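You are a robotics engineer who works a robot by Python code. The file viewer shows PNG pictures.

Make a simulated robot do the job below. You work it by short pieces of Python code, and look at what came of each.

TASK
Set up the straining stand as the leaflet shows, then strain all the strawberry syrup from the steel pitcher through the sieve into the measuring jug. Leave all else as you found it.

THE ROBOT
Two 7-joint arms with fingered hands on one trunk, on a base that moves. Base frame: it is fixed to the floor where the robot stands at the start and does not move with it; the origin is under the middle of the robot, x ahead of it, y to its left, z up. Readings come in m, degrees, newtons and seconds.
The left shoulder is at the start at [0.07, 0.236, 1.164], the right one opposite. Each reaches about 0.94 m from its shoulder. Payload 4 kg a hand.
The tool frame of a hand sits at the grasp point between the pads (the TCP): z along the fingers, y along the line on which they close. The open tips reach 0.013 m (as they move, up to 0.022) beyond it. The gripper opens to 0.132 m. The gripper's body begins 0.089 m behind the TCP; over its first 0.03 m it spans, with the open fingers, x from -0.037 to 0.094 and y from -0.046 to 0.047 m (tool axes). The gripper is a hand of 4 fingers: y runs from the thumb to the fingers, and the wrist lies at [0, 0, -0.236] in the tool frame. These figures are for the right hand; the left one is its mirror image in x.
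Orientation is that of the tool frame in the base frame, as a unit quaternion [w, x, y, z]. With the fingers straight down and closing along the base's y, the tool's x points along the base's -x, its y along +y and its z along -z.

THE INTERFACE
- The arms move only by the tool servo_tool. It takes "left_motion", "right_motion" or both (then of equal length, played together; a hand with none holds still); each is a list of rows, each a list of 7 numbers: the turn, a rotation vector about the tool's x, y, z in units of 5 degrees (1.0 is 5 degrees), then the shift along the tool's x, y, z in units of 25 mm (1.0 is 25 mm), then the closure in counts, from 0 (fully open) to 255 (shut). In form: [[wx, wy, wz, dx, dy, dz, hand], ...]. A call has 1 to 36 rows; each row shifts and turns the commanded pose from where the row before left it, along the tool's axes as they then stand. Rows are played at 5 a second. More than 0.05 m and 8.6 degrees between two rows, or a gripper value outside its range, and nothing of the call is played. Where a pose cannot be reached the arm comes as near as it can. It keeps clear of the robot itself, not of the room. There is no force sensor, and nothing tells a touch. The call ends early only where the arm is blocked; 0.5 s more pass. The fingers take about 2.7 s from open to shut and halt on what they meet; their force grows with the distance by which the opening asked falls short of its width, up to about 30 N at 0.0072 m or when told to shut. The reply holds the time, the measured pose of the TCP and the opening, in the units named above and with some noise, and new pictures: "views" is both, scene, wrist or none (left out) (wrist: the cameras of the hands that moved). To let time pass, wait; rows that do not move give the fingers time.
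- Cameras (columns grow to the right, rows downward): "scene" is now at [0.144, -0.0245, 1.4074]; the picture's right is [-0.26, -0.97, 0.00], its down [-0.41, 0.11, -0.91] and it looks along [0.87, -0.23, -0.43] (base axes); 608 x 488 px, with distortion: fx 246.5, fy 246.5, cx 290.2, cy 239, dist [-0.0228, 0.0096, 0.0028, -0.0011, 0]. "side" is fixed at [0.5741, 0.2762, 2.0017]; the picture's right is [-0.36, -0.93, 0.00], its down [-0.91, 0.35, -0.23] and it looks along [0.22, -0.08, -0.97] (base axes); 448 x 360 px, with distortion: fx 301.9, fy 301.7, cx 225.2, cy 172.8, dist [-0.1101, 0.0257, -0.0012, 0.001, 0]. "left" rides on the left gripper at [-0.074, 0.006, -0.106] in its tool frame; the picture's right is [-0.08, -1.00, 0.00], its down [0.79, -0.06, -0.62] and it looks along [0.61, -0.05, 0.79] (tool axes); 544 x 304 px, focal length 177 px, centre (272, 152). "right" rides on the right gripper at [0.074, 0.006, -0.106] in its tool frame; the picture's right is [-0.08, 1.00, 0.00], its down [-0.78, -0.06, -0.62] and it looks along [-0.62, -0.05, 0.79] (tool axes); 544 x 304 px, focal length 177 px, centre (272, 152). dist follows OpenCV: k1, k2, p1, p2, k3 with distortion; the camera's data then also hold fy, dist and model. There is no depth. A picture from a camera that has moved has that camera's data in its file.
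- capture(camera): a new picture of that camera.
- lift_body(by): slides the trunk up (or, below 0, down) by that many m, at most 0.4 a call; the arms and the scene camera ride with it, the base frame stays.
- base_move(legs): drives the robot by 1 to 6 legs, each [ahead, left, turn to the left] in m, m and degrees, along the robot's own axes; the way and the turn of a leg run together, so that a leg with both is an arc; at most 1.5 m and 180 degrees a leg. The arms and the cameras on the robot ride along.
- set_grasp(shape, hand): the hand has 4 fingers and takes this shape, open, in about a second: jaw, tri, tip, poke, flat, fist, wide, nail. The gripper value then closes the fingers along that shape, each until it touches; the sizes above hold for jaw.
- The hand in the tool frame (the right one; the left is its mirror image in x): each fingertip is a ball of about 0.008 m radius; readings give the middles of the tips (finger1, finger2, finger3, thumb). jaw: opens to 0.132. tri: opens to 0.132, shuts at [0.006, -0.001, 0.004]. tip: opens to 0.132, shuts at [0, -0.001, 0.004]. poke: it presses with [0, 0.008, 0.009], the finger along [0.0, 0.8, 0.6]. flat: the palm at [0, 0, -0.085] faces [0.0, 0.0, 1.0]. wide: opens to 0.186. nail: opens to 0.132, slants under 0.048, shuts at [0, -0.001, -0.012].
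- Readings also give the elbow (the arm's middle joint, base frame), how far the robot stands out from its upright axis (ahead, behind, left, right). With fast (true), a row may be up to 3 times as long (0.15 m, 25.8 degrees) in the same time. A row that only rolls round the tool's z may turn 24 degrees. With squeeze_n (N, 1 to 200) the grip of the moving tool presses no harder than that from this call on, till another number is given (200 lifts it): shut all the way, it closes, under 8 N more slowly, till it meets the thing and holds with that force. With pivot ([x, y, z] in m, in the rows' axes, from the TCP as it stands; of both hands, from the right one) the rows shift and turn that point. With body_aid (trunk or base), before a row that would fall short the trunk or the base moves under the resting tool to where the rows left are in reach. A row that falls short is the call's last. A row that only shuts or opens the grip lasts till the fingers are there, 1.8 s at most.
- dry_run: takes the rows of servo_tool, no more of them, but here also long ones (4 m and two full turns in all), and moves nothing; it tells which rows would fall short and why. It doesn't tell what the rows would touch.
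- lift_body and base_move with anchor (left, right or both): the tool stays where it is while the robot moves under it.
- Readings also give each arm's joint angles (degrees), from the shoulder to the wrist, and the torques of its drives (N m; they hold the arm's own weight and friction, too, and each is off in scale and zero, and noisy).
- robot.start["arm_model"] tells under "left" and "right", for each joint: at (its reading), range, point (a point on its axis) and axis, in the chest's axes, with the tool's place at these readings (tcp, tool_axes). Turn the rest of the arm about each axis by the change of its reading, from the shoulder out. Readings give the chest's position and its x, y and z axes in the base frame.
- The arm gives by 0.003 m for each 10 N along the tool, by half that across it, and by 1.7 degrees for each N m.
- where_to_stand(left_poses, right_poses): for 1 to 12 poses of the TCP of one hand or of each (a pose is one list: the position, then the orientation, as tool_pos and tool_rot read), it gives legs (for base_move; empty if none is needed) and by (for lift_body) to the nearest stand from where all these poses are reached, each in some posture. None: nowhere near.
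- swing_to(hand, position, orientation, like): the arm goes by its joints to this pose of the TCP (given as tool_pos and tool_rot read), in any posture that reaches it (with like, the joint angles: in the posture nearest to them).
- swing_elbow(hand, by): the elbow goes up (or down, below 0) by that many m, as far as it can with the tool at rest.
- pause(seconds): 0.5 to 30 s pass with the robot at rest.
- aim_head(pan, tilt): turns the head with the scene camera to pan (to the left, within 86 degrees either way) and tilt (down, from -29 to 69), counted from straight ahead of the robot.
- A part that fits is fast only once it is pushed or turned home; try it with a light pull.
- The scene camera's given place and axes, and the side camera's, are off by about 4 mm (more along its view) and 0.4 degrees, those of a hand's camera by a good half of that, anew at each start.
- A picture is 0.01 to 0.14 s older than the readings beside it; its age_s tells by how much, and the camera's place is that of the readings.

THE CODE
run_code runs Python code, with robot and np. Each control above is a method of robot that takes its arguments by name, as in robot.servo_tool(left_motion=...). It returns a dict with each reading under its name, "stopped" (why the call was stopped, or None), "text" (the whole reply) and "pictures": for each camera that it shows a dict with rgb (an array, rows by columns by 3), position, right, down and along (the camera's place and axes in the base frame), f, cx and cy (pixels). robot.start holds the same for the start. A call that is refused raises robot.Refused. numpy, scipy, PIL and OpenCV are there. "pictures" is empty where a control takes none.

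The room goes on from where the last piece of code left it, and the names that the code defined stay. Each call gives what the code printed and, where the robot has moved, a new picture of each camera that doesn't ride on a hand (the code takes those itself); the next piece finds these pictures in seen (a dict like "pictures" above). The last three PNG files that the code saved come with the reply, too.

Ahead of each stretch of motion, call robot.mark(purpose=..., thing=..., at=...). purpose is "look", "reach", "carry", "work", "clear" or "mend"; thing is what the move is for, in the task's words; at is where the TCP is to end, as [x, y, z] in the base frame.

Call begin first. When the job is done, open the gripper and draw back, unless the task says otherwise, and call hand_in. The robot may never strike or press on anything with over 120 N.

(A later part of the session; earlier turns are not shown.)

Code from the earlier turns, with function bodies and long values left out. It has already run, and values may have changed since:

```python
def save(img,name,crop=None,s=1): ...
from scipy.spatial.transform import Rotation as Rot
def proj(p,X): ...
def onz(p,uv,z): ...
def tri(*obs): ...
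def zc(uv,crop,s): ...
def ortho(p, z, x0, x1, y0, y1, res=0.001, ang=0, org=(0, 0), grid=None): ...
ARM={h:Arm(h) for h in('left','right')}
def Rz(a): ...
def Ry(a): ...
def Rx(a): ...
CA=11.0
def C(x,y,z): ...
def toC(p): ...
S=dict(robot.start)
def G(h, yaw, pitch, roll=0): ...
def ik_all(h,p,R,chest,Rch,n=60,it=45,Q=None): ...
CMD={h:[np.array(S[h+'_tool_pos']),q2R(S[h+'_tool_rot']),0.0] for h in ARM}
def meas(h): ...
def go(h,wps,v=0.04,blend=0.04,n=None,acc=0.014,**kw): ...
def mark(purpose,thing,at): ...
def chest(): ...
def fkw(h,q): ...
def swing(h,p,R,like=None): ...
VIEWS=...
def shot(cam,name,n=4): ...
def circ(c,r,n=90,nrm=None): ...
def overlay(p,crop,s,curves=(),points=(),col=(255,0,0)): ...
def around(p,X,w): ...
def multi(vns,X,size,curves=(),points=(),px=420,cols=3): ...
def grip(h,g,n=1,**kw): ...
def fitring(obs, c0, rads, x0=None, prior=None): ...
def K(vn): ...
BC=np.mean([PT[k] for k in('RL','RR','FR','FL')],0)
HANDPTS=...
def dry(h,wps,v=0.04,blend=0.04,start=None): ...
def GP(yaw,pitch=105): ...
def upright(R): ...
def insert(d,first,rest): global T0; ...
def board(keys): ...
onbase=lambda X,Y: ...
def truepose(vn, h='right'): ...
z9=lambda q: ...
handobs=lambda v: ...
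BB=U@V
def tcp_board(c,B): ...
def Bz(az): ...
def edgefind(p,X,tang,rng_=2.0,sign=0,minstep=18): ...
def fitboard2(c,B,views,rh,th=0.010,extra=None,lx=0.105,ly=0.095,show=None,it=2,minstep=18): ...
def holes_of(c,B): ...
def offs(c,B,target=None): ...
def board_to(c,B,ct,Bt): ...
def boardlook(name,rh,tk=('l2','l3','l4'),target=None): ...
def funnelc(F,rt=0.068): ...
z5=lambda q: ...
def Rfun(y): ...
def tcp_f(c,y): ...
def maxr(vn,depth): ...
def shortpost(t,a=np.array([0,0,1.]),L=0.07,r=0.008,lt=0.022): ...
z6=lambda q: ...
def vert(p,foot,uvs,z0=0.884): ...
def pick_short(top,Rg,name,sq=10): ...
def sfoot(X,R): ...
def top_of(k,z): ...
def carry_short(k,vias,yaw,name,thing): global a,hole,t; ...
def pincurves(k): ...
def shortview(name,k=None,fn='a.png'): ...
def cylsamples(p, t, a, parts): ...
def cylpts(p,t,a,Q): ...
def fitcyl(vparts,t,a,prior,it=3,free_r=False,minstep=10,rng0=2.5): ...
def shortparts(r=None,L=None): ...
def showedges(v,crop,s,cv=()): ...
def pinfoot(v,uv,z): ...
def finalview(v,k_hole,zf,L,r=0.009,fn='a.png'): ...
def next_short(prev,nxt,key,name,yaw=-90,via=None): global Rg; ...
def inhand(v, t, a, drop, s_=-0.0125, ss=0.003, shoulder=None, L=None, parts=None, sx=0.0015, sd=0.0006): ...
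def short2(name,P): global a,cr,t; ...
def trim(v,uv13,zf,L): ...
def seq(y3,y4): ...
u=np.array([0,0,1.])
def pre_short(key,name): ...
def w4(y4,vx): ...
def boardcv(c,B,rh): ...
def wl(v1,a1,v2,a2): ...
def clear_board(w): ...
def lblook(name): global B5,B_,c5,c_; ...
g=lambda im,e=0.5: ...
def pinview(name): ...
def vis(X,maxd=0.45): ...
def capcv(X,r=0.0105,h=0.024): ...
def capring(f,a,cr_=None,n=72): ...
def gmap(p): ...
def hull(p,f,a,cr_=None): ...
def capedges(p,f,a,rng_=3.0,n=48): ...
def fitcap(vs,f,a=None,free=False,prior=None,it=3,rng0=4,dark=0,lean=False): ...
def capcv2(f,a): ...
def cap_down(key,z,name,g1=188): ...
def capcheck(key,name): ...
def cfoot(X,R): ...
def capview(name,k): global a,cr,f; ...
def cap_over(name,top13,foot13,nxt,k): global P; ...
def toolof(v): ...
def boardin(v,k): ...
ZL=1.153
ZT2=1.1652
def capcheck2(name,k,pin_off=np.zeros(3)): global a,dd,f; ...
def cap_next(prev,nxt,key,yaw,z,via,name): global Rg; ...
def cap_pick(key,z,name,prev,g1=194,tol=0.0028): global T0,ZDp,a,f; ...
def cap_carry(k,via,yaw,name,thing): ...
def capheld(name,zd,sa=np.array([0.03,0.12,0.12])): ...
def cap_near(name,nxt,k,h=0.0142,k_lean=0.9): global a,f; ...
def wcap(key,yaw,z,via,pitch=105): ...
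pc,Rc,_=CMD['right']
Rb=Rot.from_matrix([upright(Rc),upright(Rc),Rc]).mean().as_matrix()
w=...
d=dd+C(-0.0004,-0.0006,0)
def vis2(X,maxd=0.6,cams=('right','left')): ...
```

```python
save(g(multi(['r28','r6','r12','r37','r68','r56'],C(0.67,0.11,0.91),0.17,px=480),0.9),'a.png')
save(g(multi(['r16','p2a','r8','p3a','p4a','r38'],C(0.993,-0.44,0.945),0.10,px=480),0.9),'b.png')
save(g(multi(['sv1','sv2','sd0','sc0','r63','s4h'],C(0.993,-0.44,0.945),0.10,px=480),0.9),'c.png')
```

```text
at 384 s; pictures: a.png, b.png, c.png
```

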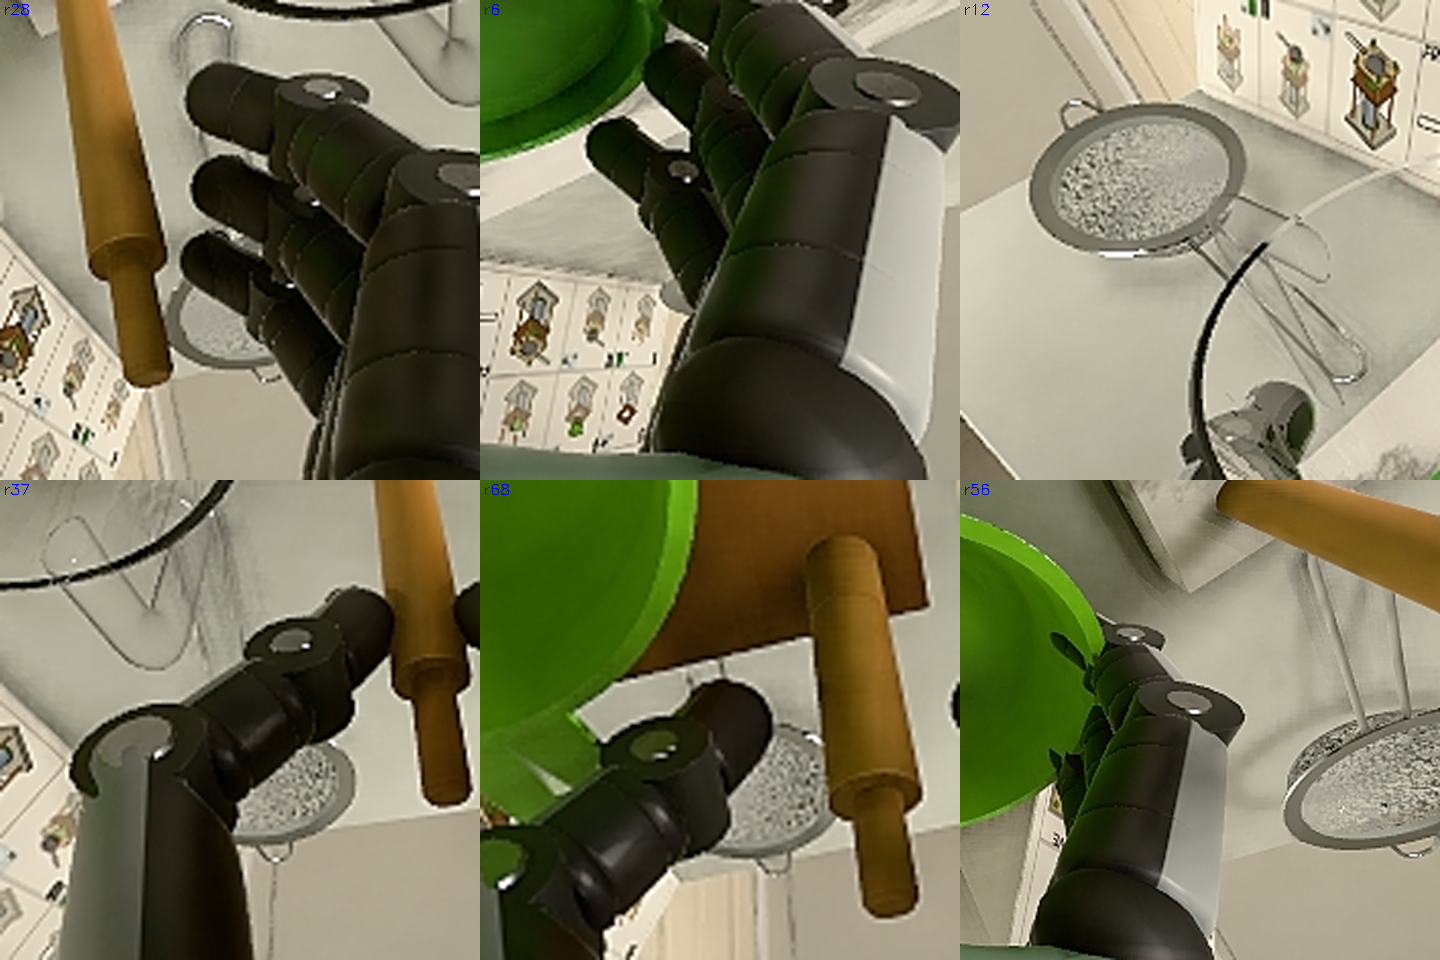

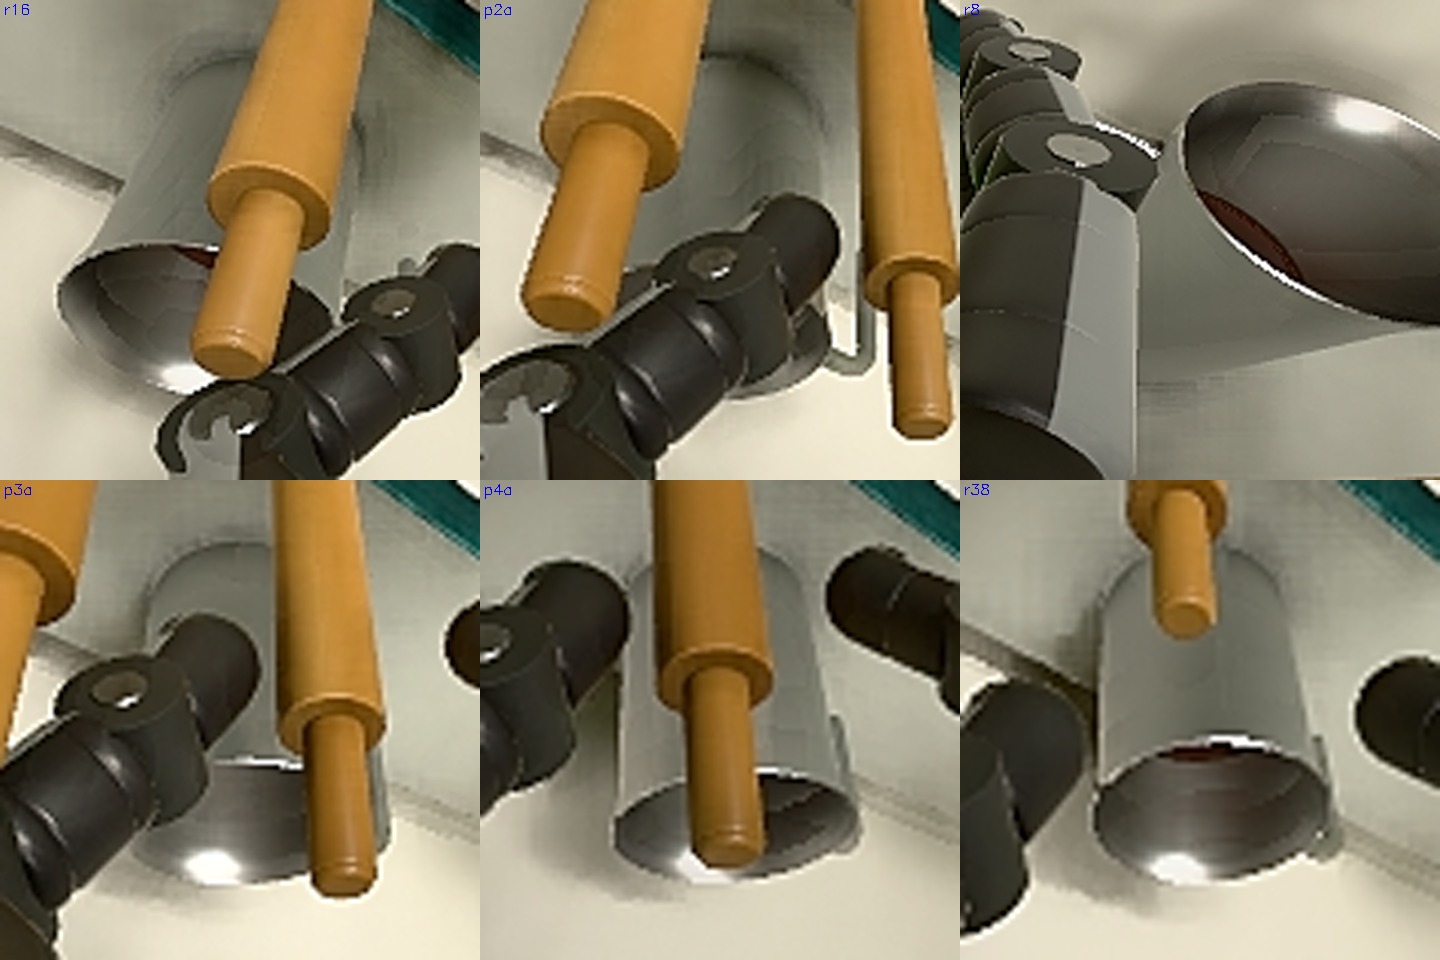

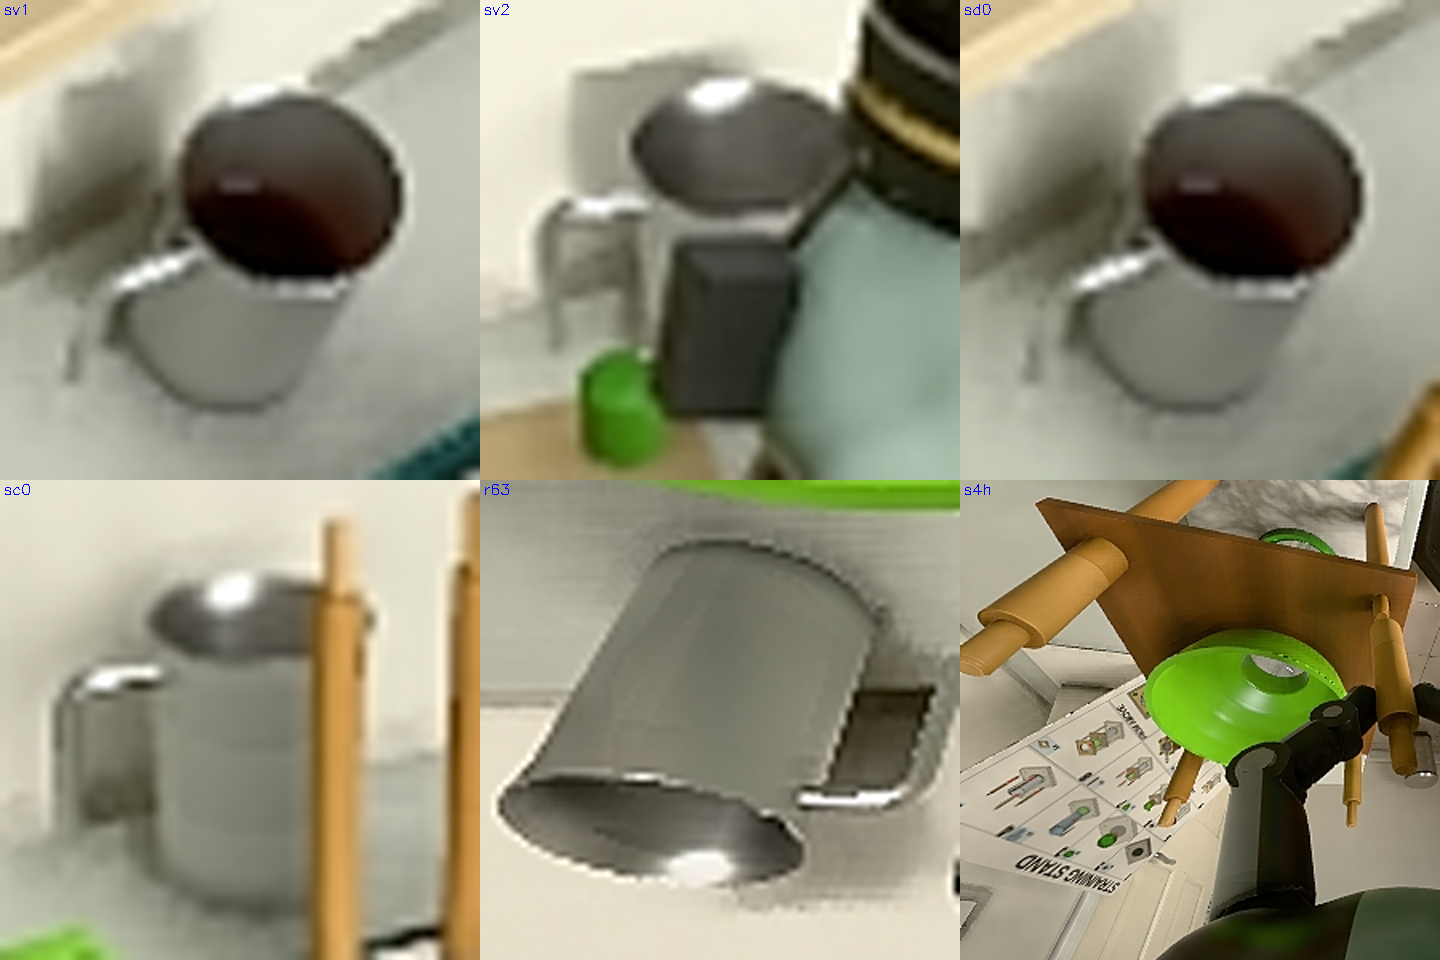

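```python
def mz(vn,X,size,uv,off=(0,0),px=480):
    p=K(vn); w=int(min(150,max(6,size*p['f']/((X-p['position'])@p['along'])))); cr_=around(p,X,w); return zc(np.array(uv,float)-off,cr_,px/(2*w))
X0=C(0.67,0.11,0.91)
ob=[(K('sv2'),zc([(209,400),(238,310),(300,228),(400,155),(540,114),(660,140),(730,205),(752,280),(725,370),(640,480),(520,550),(400,567),(290,541),(230,482)],(70,275),9)),
    (K('sv1'),zc([(232,378),(300,325),(400,307),(500,332),(580,392),(635,470),(651,560),(643,630)],(180,185),12)),
    (K('r12'),mz('r12',X0,0.17,[(1030,190),(1048,145),(1090,113),(1150,103),(1205,112),(1240,140),(1245,175),(1190,238),(1130,253),(1070,246),(1040,222)],(960,0))),
    (K('r56'),mz('r56',X0,0.17,[(1285,812),(1305,772),(1360,732),(1420,712),(1300,840),(1350,850),(1410,838)],(960,480))),
    (K('r37'),mz('r37',X0,0.17,[(355,780),(345,755),(345,812),(310,836),(270,843)],(0,480))),
    (K('r68'),mz('r68',X0,0.17,[(720,850),(760,858),(800,850),(825,828)],(480,480)))]
best=None
for r_ in(0.070,0.072,0.074,0.076,0.078):
    c_,N_,e=fitring([(p,uv,0) for p,uv in ob],C(0.679,0.174,0.93),[(r_,0)]); print(r_,toC(c_),toC(N_[:,2]),round(e,2))
    if best is None or e<best[0]: best=(e,r_,c_,N_)
_,RSV,sc_,sN=best
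print([ (toC(x[0]),x[1]) for x in[tri((K('sv2'),zc((1272,232),(70,275),9)),(K('sv1'),zc((1072,242),(180,185),12)),(K('r12'),mz('r12',X0,0.17,(1360,376),(960,0))),(K('r28'),mz('r28',X0,0.17,(205,20)))),
 tri((K('sv2'),zc((750,265),(70,275),9)),(K('sv1'),zc((607,422),(180,185),12)),(K('r56'),mz('r56',X0,0.17,(1362,728),(960,480)))),
 tri((K('sv2'),zc((748,328),(70,275),9)),(K('sv1'),zc((645,488),(180,185),12)),(K('r56'),mz('r56',X0,0.17,(1404,715),(960,480))),(K('r12'),mz('r12',X0,0.17,(1188,240),(960,0)))),
 tri((K('sv2'),zc((108,378),(70,275),9)),(K('r12'),mz('r12',X0,0.17,(1066,103),(960,0))),(K('r37'),mz('r37',X0,0.17,(275,860),(0,480))))]])
```

```text
0.07 [0.6744 0.1716 0.932 ] [-0.0733 -0.2572  0.9636] 1.23
0.072 [0.6746 0.1734 0.9311] [-0.0745 -0.2291  0.9705] 0.75
0.074 [0.6749 0.1745 0.9309] [-0.0749 -0.2031  0.9763] 0.65
0.076 [0.6753 0.1763 0.9305] [-0.0665 -0.1804  0.9813] 1.02
0.078 [0.6754 0.1787 0.9295] [-0.0545 -0.1608  0.9855] 1.57
[(array([ 0.6512, -0.0534,  0.8813]), [array([-0.3,  0.1]), array([ 0.2, -0.5]), array([-2.2,  0.4]), array([-1.5, -0.6])]), (array([0.6792, 0.103 , 0.9133]), [array([ 0.4, -0.1]), array([-0.3, -0. ]), array([ 1. , -0.1])]), (array([0.6575, 0.1044, 0.9136]), [array([ 0.1, -0.4]), array([-0.6, -0.1]), array([ 2.5, -1.7]), array([ 0.1, -0.1])]), (array([0.6858, 0.2729, 0.9499]), [array([-0.1, -0.7]), array([0.8, 0.4]), array([ 0.9, -0. ])])]
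at 384 s; pictures: none, as the robot has not moved
```

```python
XP=C(0.993,-0.44,0.945)
shot('scene','sv2',8)
def M(v,uv,off): return mz(v,XP,0.10,uv,off)
rim=[('r38',[(1095,815),(1112,778),(1160,750),(1225,738),(1290,750),(1328,790),(1318,835),(1265,872),(1190,884),(1125,865)],(960,480)),
     ('r63',[(500,805),(540,782),(620,775),(700,785),(770,812),(803,850),(770,880),(690,885),(600,866),(530,836)],(480,480)),
     ('sv1',[(180,178),(200,122),(260,90),(330,98),(385,140),(402,195),(385,255),(330,287),(260,280),(205,240)],(0,0)),
     ('r16',[(58,298),(80,258),(140,243),(85,345),(150,388),(330,322)],(0,0)),
     ('r8',[(1183,125),(1215,92),(1280,83),(1360,100),(1430,135),(1195,195),(1250,255),(1320,298),(1400,322)],(960,0)),
     ('p4a',[(615,828),(640,793),(790,768),(840,788),(853,815),(820,858),(740,880),(660,870)],(480,480))]
for z in(0.99,0.995,1.0):
    print(z)
    for v,uv,off in rim:
        Pq=toC(onz(K(v),M(v,uv,off),z))[:,:2]; A_=np.c_[2*Pq,np.ones(len(Pq))]; s=np.linalg.lstsq(A_,(Pq**2).sum(1),rcond=None)[0]; r_=np.sqrt(s[2]+s[0]**2+s[1]**2); print('  ',v,s[:2].round(4),round(r_,4))
print(np.degrees(ARM['left'].rng).round(0).tolist(),np.degrees(ARM['right'].rng).round(0).tolist())
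print(S['left_joint angles'],toC(meas('left')[0]),np.round(toC(meas('left')[1].T),2),S['chest position'],S['stands out'],S['trunk travel left (down, up)'])
print(toC(fkw('right',S['right_joint angles'])[2]).round(3))
```

```text
0.99
   r38 [ 0.9948 -0.4367] 0.0468
   r63 [ 1.0011 -0.4506] 0.0461
   sv1 [ 0.991 -0.449] 0.0454
   r16 [ 0.9989 -0.4411] 0.0475
   r8 [ 0.996  -0.4473] 0.0467
   p4a [ 0.9974 -0.4353] 0.0474
0.995
   r38 [ 0.9899 -0.4416] 0.0457
   r63 [ 0.9919 -0.4439] 0.045
   sv1 [ 0.9892 -0.446 ] 0.0452
   r16 [ 0.9916 -0.4424] 0.0459
   r8 [ 0.9902 -0.4434] 0.0453
   p4a [ 0.9902 -0.4424] 0.0458
1.0
   r38 [ 0.9849 -0.4464] 0.0446
   r63 [ 0.9828 -0.4372] 0.044
   sv1 [ 0.9873 -0.443 ] 0.0449
   r16 [ 0.9843 -0.4438] 0.0443
   r8 [ 0.9844 -0.4395] 0.044
   p4a [ 0.983  -0.4494] 0.0442
[[-66.0, 170.0], [-23.0, 147.0], [-147.0, 147.0], [2.0, 144.0], [-84.0, 84.0], [-115.0, 115.0], [-172.0, 172.0]] [[-66.0, 170.0], [-23.0, 147.0], [-147.0, 147.0], [2.0, 144.0], [-84.0, 84.0], [-115.0, 115.0], [-172.0, 172.0]]
[122.0, 45.7, -125.9, 104.5, -44.6, -39.4, -120.6] [0.8193 0.2503 1.2621] [[-0.43 -0.14 -0.89]
 [-0.32  0.95  0.  ]
 [ 0.85  0.29 -0.45]] [0.1465, -0.1256, 1.381] [0.782, 0.288, 0.55, 0.588] [-0.862, 0.078]
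[[ 0.208 -0.302  1.381]
 [ 0.218 -0.375  1.381]
 [ 0.274 -0.455  1.417]
 [ 0.429 -0.625  1.503]
 [ 0.546 -0.371  1.473]
 [ 0.575 -0.358  1.401]
 [ 0.567 -0.344  1.348]]
at 384 s; pictures: none, as the robot has not moved
```

```python
ZR=0.9953
T=[g(ortho(K(v),ZR,0.92,1.06,-0.52,-0.34,0.0004,11,(0,0),0.02),0.8) for v in('sv1','r38','r63','r8','r16','p4a')]
save(np.vstack([np.hstack(T[:3]),np.hstack(T[3:])]),'a.png')
X,e=tri((K('sv1'),M('sv1',(72,378),(0,0))),(K('sv2'),M('sv2',(555,345),(480,0))),(K('sc0'),M('sc0',(66,835),(0,480))),(K('r38'),M('r38',(1318,738),(960,480)))); print('handle foot',toC(X),e)
X,e=tri((K('sv1'),M('sv1',(112,300),(0,0))),(K('sv2'),M('sv2',(555,212),(480,0))),(K('sc0'),M('sc0',(72,690),(0,480))),(K('r63'),M('r63',(905,790),(480,480)))); print('handle bend',toC(X),e)
X,e=tri((K('sv1'),M('sv1',(197,255),(0,0))),(K('sv2'),M('sv2',(645,210),(480,0))),(K('sc0'),M('sc0',(160,675),(0,480))),(K('r63'),M('r63',(800,799),(480,480)))); print('handle root',toC(X),e)
for v,uv,off in(('r63',[(660,560),(700,541),(770,548),(840,577),(878,610)],(480,480)),('sv1',[(130,330),(160,385),(230,410),(290,385)],(0,0)),('r38',[(1105,590),(1135,562),(1240,555),(1278,590)],(960,480))):
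    Pq=toC(onz(K(v),M(v,uv,off),0.884)); print('foot',v,np.hypot(Pq[:,0]-0.9903,Pq[:,1]+0.4415).round(4))
for z in(0.925,0.935,0.945,0.955):
    print(z,[ (v,np.hypot(*(toC(onz(K(v),M(v,uv,off),z))[:,:2]-[0.9903,-0.4415]).T).round(4)) for v,uv,off in(('r8',[(1205,192),(1260,222),(1300,275)],(960,0)),('r38',[(1170,756),(1200,760),(1240,757)],(960,480)),('r16',[(180,250),(210,267)],(0,0)))])
```

```text
handle foot [ 0.9952 -0.3614  0.9125] [array([ 0.1, -0.1]), array([-0.2,  0.1]), array([0.4, 0.5]), array([-0.1,  1. ])]
handle bend [ 0.9923 -0.3641  0.9798] [array([ 0.2, -0.4]), array([-0.3,  0.7]), array([0.1, 0. ]), array([0.1, 0.7])]
handle root [ 0.9887 -0.4007  0.9809] [array([-0.3,  0.4]), array([-0.1, -0.8]), array([ 0.3, -0.1]), array([-0.1, -0.8])]
foot r63 [0.041  0.042  0.041  0.0402 0.0412]
foot sv1 [0.0378 0.0373 0.0379 0.0394]
foot r38 [0.0436 0.0422 0.0402 0.0396]
0.925 [('r8', array([0.0503, 0.0534, 0.0518])), ('r38', array([0.0479, 0.0496, 0.0521])), ('r16', array([0.0481, 0.0492]))]
0.935 [('r8', array([0.0395, 0.0413, 0.0412])), ('r38', array([0.0367, 0.0375, 0.0404])), ('r16', array([0.0374, 0.0372]))]
0.945 [('r8', array([0.0294, 0.0292, 0.0315])), ('r38', array([0.0261, 0.0253, 0.0291])), ('r16', array([0.0277, 0.0254]))]
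0.955 [('r8', array([0.0212, 0.0171, 0.0238])), ('r38', array([0.0176, 0.0133, 0.019 ])), ('r16', array([0.0204, 0.0142]))]
at 384 s; pictures: a.png
```

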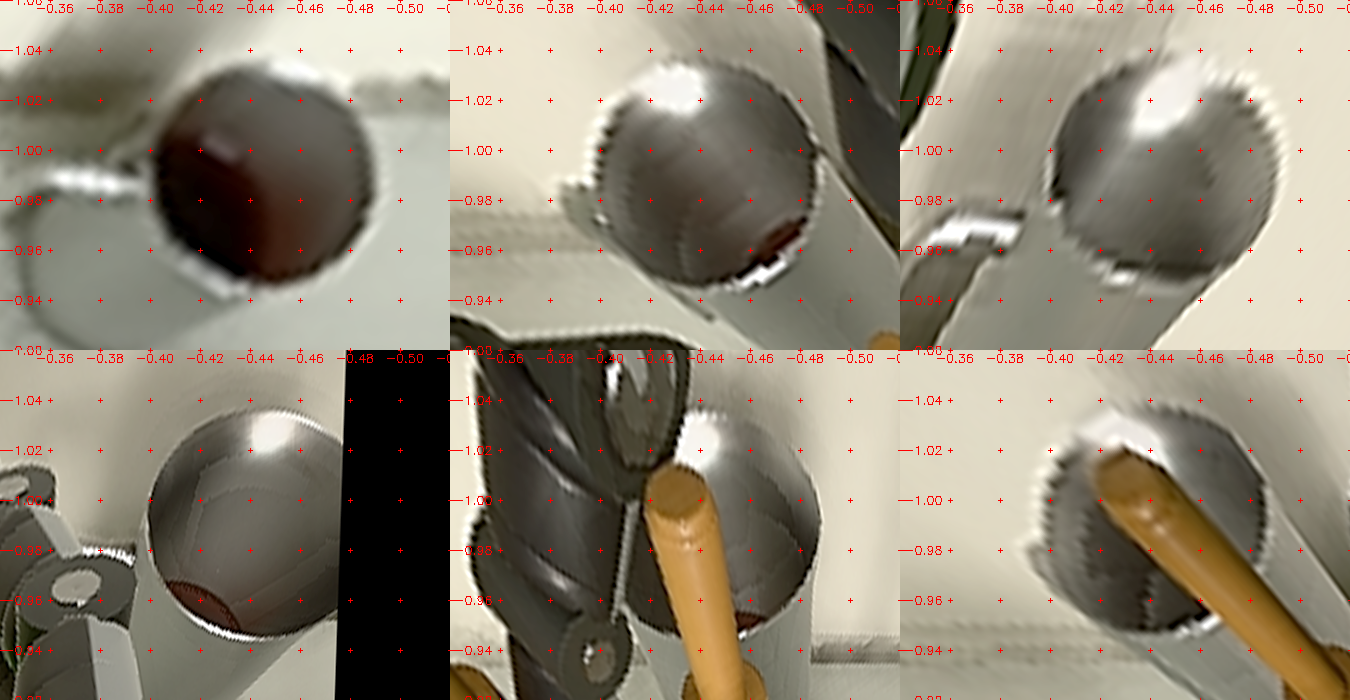

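```python
PC=C(0.9903,-0.4420,0.882)
root=C(0.6684,0.1037,0.9137); end_=C(0.6512,-0.0534,0.8845)
ex=(end_-root)/np.linalg.norm(end_-root); n_=sN[:,2]-ex*(ex@sN[:,2]); n_/=np.linalg.norm(n_); SB=np.c_[ex,np.cross(n_,ex),n_]; sc=sc_.copy()
print(toC(SB.T).round(3),SB.T@(root-sc),SB.T@(end_-sc))
def sievegrip(c,B,s=0.142,camside=1,dz=-0.0015,wz=-0.002):
    # left hand; camside=1: the camera is on the side of the handle's end
    z=-B[:,2]; x=-B[:,0]*camside; R=np.c_[x,np.cross(z,x),z]@Rx(-2.5)
    return c+B@[s,0,wz+dz]-R@np.array([0,-0.001,0.004]),R
ctS=np.r_[BC[:2],ZL+0.003]
for cs in(1,-1):
    p1,R1=sievegrip(sc,SB,camside=cs); p2,R2=sievegrip(ctS,BB,camside=cs)
    print('camside',cs,toC(p1),toC(p2))
    for p,R in((p1,R1),(p2,R2),(p2+u*0.09,R2)):
        print('   ',[(o[0],o[1].tolist()) for o in ik_all('left',p,R,*chest(),n=50)][:4])
```

```text
[[-0.107 -0.978 -0.182]
 [ 0.992 -0.118  0.051]
 [-0.072 -0.175  0.982]] [ 0.073  0.001 -0.004] [ 0.2338  0.001  -0.004 ]
camside 1 [0.6605 0.0355 0.9056] [ 0.6167 -0.0713  1.1566]
    [(12, [21, 3, -28, 89, 1, -103, 10]), (10, [80, 15, -106, 79, -74, -17, 140])]
    [(17, [121, 8, -116, 94, -67, 31, -14])]
    [(16, [132, 6, -118, 91, -68, 44, -17])]
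camside -1 [0.6589 0.0357 0.9056] [ 0.6184 -0.0713  1.1565]
    [(12, [85, 11, -115, 74, -72, -5, -39]), (5, [23, -8, -9, 81, -46, -110, -139]), (3, [33, 6, -49, 78, 58, -112, 150])]
    [(5, [116, 11, -108, 97, -74, 21, 167]), (1, [142, -7, -146, 104, -21, 37, -171])]
    [(8, [128, 10, -109, 95, -75, 34, 164]), (1, [152, -5, -146, 102, -19, 49, -171])]
at 384 s; pictures: none, as the robot has not moved
```

```python
ch,Rch=chest()
def pitchgrip(th,ph,zg=0.947,deep=0.0): 
    R=G('right',th,ph); return np.r_[PC[:2],zg]-R@np.array([0,0,0.004-deep]),R
for dz in(0,-0.1,-0.2):
    for th,ph in((35,20),(45,20),(45,15),(55,20),(45,30)):
        p,R=pitchgrip(th,ph); print(dz,th,ph,[(o[0],o[1].tolist()) for o in ik_all('right',p,R,ch+[0,0,dz],Rch,n=40)][:3])
```

```text
0 35 20 []
0 45 20 []
0 45 15 []
0 55 20 []
0 45 30 []
-0.1 35 20 [(37, [48, 38, -24, 39, -43, 13, 118]), (33, [54, 10, 69, 36, -48, -57, 45]), (29, [76, 6, 105, 42, 38, -66, -55])]
-0.1 45 20 [(25, [64, 12, 87, 27, -10, -74, -4]), (15, [67, 35, -72, 17, -27, 48, 139]), (8, [66, 34, -110, 14, 28, 49, -164])]
-0.1 45 15 [(20, [66, 15, 96, 22, 2, -73, -20]), (12, [64, 34, -73, 14, -18, 54, 144])]
-0.1 55 20 []
-0.1 45 30 [(31, [67, 9, 77, 33, 8, -75, -12]), (16, [72, 35, -79, 18, -35, 42, 139]), (12, [75, 35, -135, 21, 33, 42, -149])]
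-0.2 35 20 [(31, [49, 39, -12, 52, -53, -1, 122]), (27, [59, 6, 68, 50, -57, -67, 61]), (24, [83, 1, 95, 51, 54, -70, -60])]
-0.2 45 20 [(32, [80, 11, 88, 34, 49, -76, -53]), (30, [68, 43, -47, 32, -51, 28, 125]), (30, [65, 15, 73, 32, -52, -73, 47])]
-0.2 45 15 [(32, [80, 11, 93, 34, 46, -77, -54]), (31, [66, 12, 83, 33, -47, -77, 36]), (30, [64, 42, -43, 32, -49, 31, 123])]
-0.2 55 20 [(17, [74, 19, 80, 19, 1, -82, -9]), (10, [78, 34, -96, 12, -14, 67, 160]), (1, [75, 34, -107, 10, 18, 67, -171])]
-0.2 45 30 [(32, [65, 14, 62, 34, -49, -76, 52]), (32, [80, 9, 75, 34, 49, -75, -44]), (25, [77, 40, -59, 27, -56, 25, 127])]
at 384 s; pictures: none, as the robot has not moved
```

```python
HP=0.1133; RP=0.0455
def track(h,poses,q0,ch_,Rch_):
    q=np.array(q0,float); out=[]
    for p,R in poses:
        o=ik_all(h,p,R,ch_,Rch_,Q=np.radians(q)[None].copy(),it=25)
        if not o: out.append(None); continue
        q=o[0][1].astype(float); out.append(o[0])
    return out
def pour_pose(al,az,lip,T):
    # pitcher frame: x toward the lip; T: tool pose in that frame
    Rp=Rz(CA+az)@Ry(al); o=lip-Rp@[RP,0,HP]; return o+Rp@T[0],Rp@T[1]
def zlip(al): return np.interp(al,[0,30,45,55,70,90,130],[1.315,1.295,1.268,1.252,1.238,1.228,1.222])
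for th,ph,dl in((38,20,5),):
    p,R=pitchgrip(th,ph); Rp=Rz(CA+th+90+dl); TP=(Rp.T@(p-PC),Rp.T@R)
    for dz in(-0.1,-0.15,-0.2):
        for psi in(40,55,70,90):
            az=psi+90+dl; bk=lambda al:np.interp(al,[0,50,90,130],[0.05,0.022,0.015,0.005])
            pp=[pour_pose(al,az,np.r_[BC[:2],zlip(al)]-Rz(CA+az)@[bk(al),0,0],TP) for al in(0,20,40,55,70,85,100,115,130)]
            way=[(p,R),(p+C(-0.03,-0.02,0.08),R),(p+C(-0.12,-0.03,0.22),R),(pp[0][0]+C(0.08,-0.10,0.0),G('right',(th+psi)/2,ph))]
            o=track('right',way+pp,[49,39,-12,52,-53,-1,122],ch+[0,0,dz],Rch)
            print(dz,psi,[None if x is None else x[0] for x in o]); print('      ',[None if o[i] is None else o[i][1].tolist() for i in(4,8,12)])
```

```text
-0.1 40 [24, 26, 19, None, None, None, None, None, None, None, None, None, None]
       [None, None, None]
-0.1 55 [24, 26, 19, 1, None, 4, 7, 3, 1, None, None, None, None]
       [None, [14, 51, 10, 143, -45, -25, 106], None]
-0.1 70 [24, 26, 19, 6, 2, 17, 18, 14, 11, 9, 8, 7, 6]
       [[52, 59, -17, 113, -64, 17, 170], [17, 59, 2, 133, -38, -3, 102], [1, 46, 9, 138, -26, 8, 32]]
-0.1 90 [24, 26, 19, 12, 18, 28, 34, 30, 27, 24, 22, 21, 20]
       [[74, 55, -44, 95, -64, 38, 154], [39, 65, -24, 117, -30, 23, 99], [19, 67, -18, 124, -5, 34, 43]]
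-0.15 40 [29, 22, 18, None, None, None, None, None, None, None, None, None, None]
       [None, None, None]
-0.15 55 [29, 22, 18, None, None, 1, 9, 4, 1, None, None, None, None]
       [None, [26, 66, 0, 143, -40, -23, 120], None]
-0.15 70 [29, 22, 18, 2, 1, 12, 20, 15, 12, 9, 7, 6, 5]
       [[59, 48, -8, 108, -81, 13, 171], [29, 63, -2, 132, -39, -3, 111], [9, 52, 9, 139, -25, 4, 42]]
-0.15 90 [29, 22, 18, 9, 15, 26, 35, 31, 27, 24, 22, 20, 20]
       [[83, 55, -48, 92, -66, 40, 157], [48, 65, -26, 117, -33, 23, 105], [26, 69, -18, 124, -5, 32, 50]]
-0.2 40 [26, 20, 15, None, None, None, None, None, None, None, None, None, None]
       [None, None, None]
-0.2 55 [26, 20, 15, None, None, None, 9, 7, 4, 1, None, None, None]
       [None, [49, 74, -15, 140, -42, -20, 131], None]
-0.2 70 [26, 20, 15, 1, None, 8, 23, 18, 14, 11, 9, 7, 5]
       [None, [44, 67, -11, 130, -40, -1, 119], [18, 60, 4, 139, -21, 2, 52]]
-0.2 90 [26, 20, 15, 6, 12, 24, 32, 33, 29, 26, 23, 21, 20]
       [[92, 53, -52, 88, -68, 43, 160], [58, 65, -28, 115, -37, 24, 110], [34, 68, -18, 124, -9, 30, 56]]
at 384 s; pictures: none, as the robot has not moved
```

```python
print(HANDPTS)
pP,RPk=pitchgrip(38,20)
wait=pP-RPk[:,2]*0.17+u*0.125; print(toC(wait))
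o=ik_all('right',wait,RPk,ch,Rch,n=60); print([(x[0],x[1].tolist()) for x in o])
pc,Rc,_=CMD['right']; mid=C(0.60,-0.42,1.225)
qm=ik_all('right',mid,GP(-100),ch,Rch,Q=np.radians([S['right_joint angles']]))[0][1]; print(qm)
qw=ik_all('right',wait,RPk,ch,Rch,Q=np.radians([[49,39,-12,70,-53,-1,122]]))[0][1]; print(qw)
def simsw(h,q0,q1,n=11):
    H=HANDPTS*([1,1,1] if h=='right' else [-1,1,1])
    for s in np.linspace(0,1,n):
        p,R,pts=fkw(h,np.array(q0)+(np.array(q1)-q0)*s); W=toC(p+H@R.T).round(2); print('tcp',toC(p).round(2),'f3',W[1],'th',W[2],'cam',W[3],'wr',W[5],'el',toC(pts[3]).round(2))
simsw('right',qm,qw)
print('left')
p1,R1=sievegrip(sc,SB); pre1=p1+C(0,0.02,0.10)
ql=ik_all('left',pre1,R1,ch,Rch,Q=np.radians([[90,15,-106,85,-70,-10,140]]))[0][1]; print(ql)
simsw('left',np.array(S['left_joint angles']),ql)
```

```text
[[ 0.023  0.074  0.005]
 [-0.023  0.074  0.005]
 [ 0.    -0.076  0.004]
 [ 0.074  0.006 -0.106]
 [-0.03   0.    -0.11 ]
 [ 0.     0.    -0.236]]
[ 0.8615 -0.5427  1.1315]
[(29, [21, 56, 3, 72, -55, 13, 130]), (15, [34, 76, -43, 79, -18, 27, 157]), (9, [67, -2, 88, 79, 3, -106, -12]), (2, [-64, 124, -3, 73, 53, 14, -152])]
[ 141   69 -125  115  -83   31  -27]
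[ 21  53   6  71 -58  11 128]
tcp [ 0.6  -0.42  1.22] f3 [ 0.53 -0.39  1.23] th [ 0.67 -0.43  1.22] cam [ 0.58 -0.52  1.31] wr [ 0.6  -0.49  1.45] el [ 0.37 -0.67  1.49]
tcp [ 0.64 -0.39  1.23] f3 [ 0.58 -0.34  1.24] th [ 0.71 -0.42  1.22] cam [ 0.6  -0.49  1.31] wr [ 0.63 -0.47  1.45] el [ 0.39 -0.66  1.47]
tcp [ 0.67 -0.36  1.24] f3 [ 0.63 -0.3   1.26] th [ 0.73 -0.4   1.22] cam [ 0.61 -0.45  1.31] wr [ 0.65 -0.46  1.45] el [ 0.41 -0.65  1.45]
tcp [ 0.7  -0.33  1.25] f3 [ 0.68 -0.26  1.28] th [ 0.75 -0.38  1.22] cam [ 0.63 -0.41  1.31] wr [ 0.67 -0.45  1.45] el [ 0.43 -0.65  1.43]
tcp [ 0.73 -0.31  1.25] f3 [ 0.73 -0.24  1.3 ] th [ 0.76 -0.36  1.21] cam [ 0.65 -0.38  1.31] wr [ 0.69 -0.45  1.43] el [ 0.44 -0.64  1.4 ]
tcp [ 0.77 -0.3   1.26] f3 [ 0.79 -0.25  1.31] th [ 0.77 -0.35  1.2 ] cam [ 0.67 -0.36  1.32] wr [ 0.71 -0.47  1.42] el [ 0.45 -0.64  1.37]
tcp [ 0.8  -0.31  1.25] f3 [ 0.84 -0.28  1.31] th [ 0.78 -0.34  1.19] cam [ 0.7  -0.35  1.33] wr [ 0.73 -0.49  1.39] el [ 0.45 -0.63  1.33]
tcp [ 0.83 -0.34  1.24] f3 [ 0.89 -0.33  1.29] th [ 0.79 -0.35  1.18] cam [ 0.74 -0.37  1.33] wr [ 0.73 -0.52  1.35] el [ 0.44 -0.63  1.29]
tcp [ 0.85 -0.38  1.22] f3 [ 0.92 -0.41  1.25] th [ 0.8  -0.37  1.17] cam [ 0.77 -0.42  1.31] wr [ 0.73 -0.57  1.31] el [ 0.42 -0.63  1.26]
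tcp [ 0.87 -0.45  1.18] f3 [ 0.93 -0.5   1.18] th [ 0.81 -0.41  1.15] cam [ 0.8  -0.5   1.28] wr [ 0.72 -0.62  1.26] el [ 0.39 -0.63  1.23]
tcp [ 0.86 -0.54  1.13] f3 [ 0.9 -0.6  1.1] th [ 0.82 -0.48  1.12] cam [ 0.81 -0.59  1.23] wr [ 0.69 -0.68  1.21] el [ 0.36 -0.64  1.2 ]
left
[  97   19 -114   91  -75   -4  147]
tcp [0.82 0.25 1.26] f3 [0.79 0.32 1.24] th [0.84 0.18 1.26] cam [0.76 0.24 1.38] wr [0.62 0.18 1.37] el [0.35 0.35 1.5 ]
tcp [0.81 0.23 1.23] f3 [0.77 0.28 1.19] th [0.85 0.17 1.26] cam [0.75 0.25 1.34] wr [0.62 0.17 1.36] el [0.37 0.34 1.5 ]
tcp [0.81 0.21 1.2 ] f3 [0.76 0.23 1.14] th [0.86 0.18 1.24] cam [0.73 0.25 1.3 ] wr [0.63 0.15 1.34] el [0.38 0.33 1.49]
tcp [0.8  0.19 1.17] f3 [0.75 0.18 1.11] th [0.85 0.19 1.22] cam [0.71 0.24 1.26] wr [0.63 0.14 1.33] el [0.4  0.32 1.49]
tcp [0.79 0.18 1.14] f3 [0.75 0.13 1.09] th [0.84 0.2  1.19] cam [0.69 0.22 1.21] wr [0.64 0.12 1.32] el [0.41 0.31 1.48]
tcp [0.77 0.16 1.11] f3 [0.75 0.09 1.08] th [0.81 0.21 1.15] cam [0.66 0.18 1.17] wr [0.64 0.11 1.3 ] el [0.42 0.29 1.47]
tcp [0.75 0.14 1.09] f3 [0.76 0.06 1.07] th [0.77 0.21 1.11] cam [0.64 0.14 1.15] wr [0.64 0.09 1.29] el [0.44 0.28 1.46]
tcp [0.73 0.12 1.06] f3 [0.77 0.05 1.06] th [0.72 0.19 1.07] cam [0.62 0.09 1.13] wr [0.64 0.07 1.27] el [0.45 0.27 1.45]
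tcp [0.71 0.1  1.04] f3 [0.77 0.05 1.04] th [0.67 0.17 1.03] cam [0.62 0.04 1.11] wr [0.64 0.06 1.26] el [0.46 0.25 1.44]
tcp [0.68 0.08 1.02] f3 [0.76 0.06 1.03] th [0.62 0.12 1.01] cam [ 0.63 -0.    1.1 ] wr [0.64 0.04 1.25] el [0.47 0.24 1.42]
tcp [0.66 0.06 1.  ] f3 [0.73 0.08 1.01] th [0.58 0.07 0.99] cam [ 0.64 -0.03  1.09] wr [0.63 0.02 1.23] el [0.48 0.22 1.41]
at 384 s; pictures: none, as the robot has not moved
```

```python
pc,Rc,_=CMD['right']; w=[(pc+u*0.045,Rc,180),(mid,GP(-100),170)]
if dry('right',w,blend=0.03):
    mark('clear','fourth green cap',mid); grip('right',185,1); go('right',w,blend=0.03)
    print(S['right_joint angles']); simsw('right',np.array(S['right_joint angles']),qw,6)
    mark('reach','steel pitcher',wait); swing('right',wait,RPk,like=qw)
    shot('right','pw',4)
    save(K('pw')['rgb'],'a.png',s=2)
```

```text
8 rows: every row is in reach
open 0.0384 [[0.023, 0.1039, -0.0126], [-0.0002, 0.0273, 0.0046], [-0.0233, 0.1001, -0.0105], [0.0, -0.0288, 0.0051]] t 386.6
right C pos [ 0.5973 -0.4209  1.2253] err mm [-2.7 -0.9  0.3] rot err [0.  0.3 0.2] open 0.0437 q [141.3, 69.6, -124.0, 116.4, -83.8, 31.0, -26.5] t 388.6
[141.3, 69.6, -124.0, 116.4, -83.8, 31.0, -26.5]
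tcp [ 0.59 -0.42  1.23] f3 [ 0.53 -0.39  1.23] th [ 0.67 -0.43  1.22] cam [ 0.58 -0.52  1.31] wr [ 0.6  -0.48  1.45] el [ 0.37 -0.67  1.48]
tcp [ 0.67 -0.36  1.24] f3 [ 0.62 -0.3   1.26] th [ 0.73 -0.4   1.23] cam [ 0.61 -0.45  1.31] wr [ 0.65 -0.46  1.46] el [ 0.41 -0.66  1.45]
tcp [ 0.73 -0.31  1.26] f3 [ 0.73 -0.24  1.3 ] th [ 0.76 -0.36  1.21] cam [ 0.64 -0.38  1.32] wr [ 0.69 -0.45  1.44] el [ 0.44 -0.64  1.4 ]
tcp [ 0.8  -0.31  1.26] f3 [ 0.84 -0.28  1.32] th [ 0.78 -0.34  1.19] cam [ 0.7  -0.35  1.33] wr [ 0.72 -0.49  1.39] el [ 0.45 -0.63  1.33]
tcp [ 0.85 -0.38  1.22] f3 [ 0.92 -0.41  1.25] th [ 0.8  -0.37  1.17] cam [ 0.77 -0.42  1.31] wr [ 0.73 -0.57  1.31] el [ 0.42 -0.63  1.26]
tcp [ 0.86 -0.54  1.13] f3 [ 0.9 -0.6  1.1] th [ 0.82 -0.48  1.13] cam [ 0.81 -0.59  1.23] wr [ 0.69 -0.68  1.21] el [ 0.36 -0.64  1.2 ]
right C pos [ 0.8612 -0.542   1.131 ] err mm [-0.2  0.7 -0.5] rot err [ 0.1 -0.   0.1] open 0.044 q [20.0, 53.8, 6.4, 72.9, -57.5, 11.1, 128.7] t 394.3
at 394 s; pictures: scene, side, a.png
```

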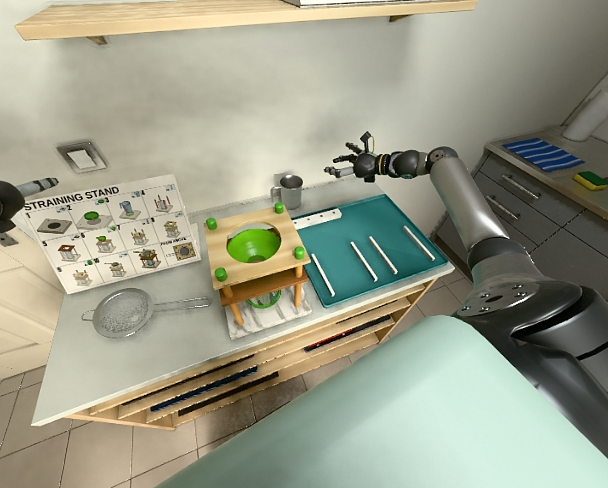

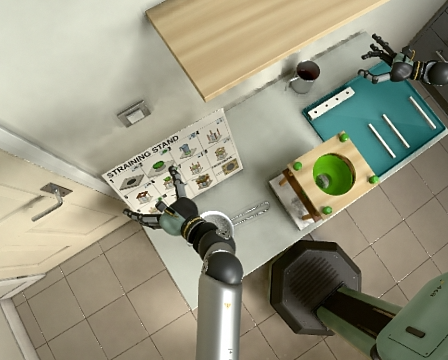

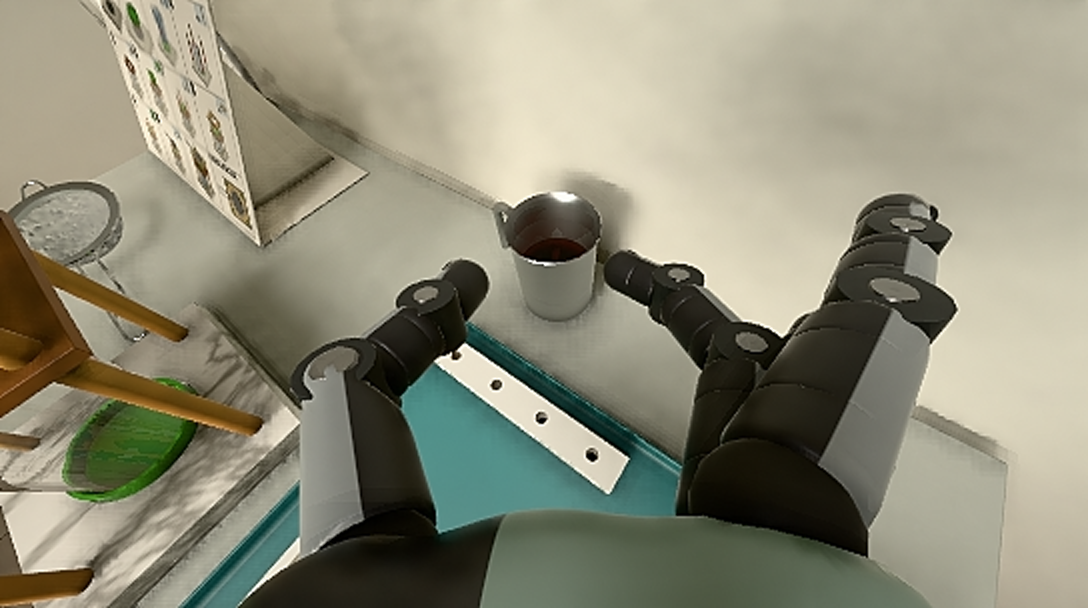

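```python
mark('reach','sieve',p1); swing('left',pre1,R1,like=ql)
shot('left','sva',4); shot('side','t1',4); shot('scene','t2',4)
def sievecv(c,B,wz=-0.003):
    hw=[c+np.array([[s,y,wz] for s in np.linspace(0.075,0.222,22)])@B.T for y in(-0.011,0.011)]
    return [circ(c,RSV,48,B),c+np.array([[0.222+0.011*np.cos(t_),0.011*np.sin(t_),wz] for t_ in np.linspace(-1.2,1.2,5)])@B.T]+hw
save(g(overlay(K('sva'),(120,0,420,260),4,sievecv(sc,SB)),0.9),'a.png')
```

```text
left C pos [0.6606 0.0558 1.0054] err mm [ 0.1  0.3 -0.2] rot err [ 0.3  0.2 -0.1] open 0.1318 q [94.2, 19.8, -109.5, 90.6, -77.7, -6.7, 146.1] t 401.1
at 401 s; pictures: scene, side, a.png
```

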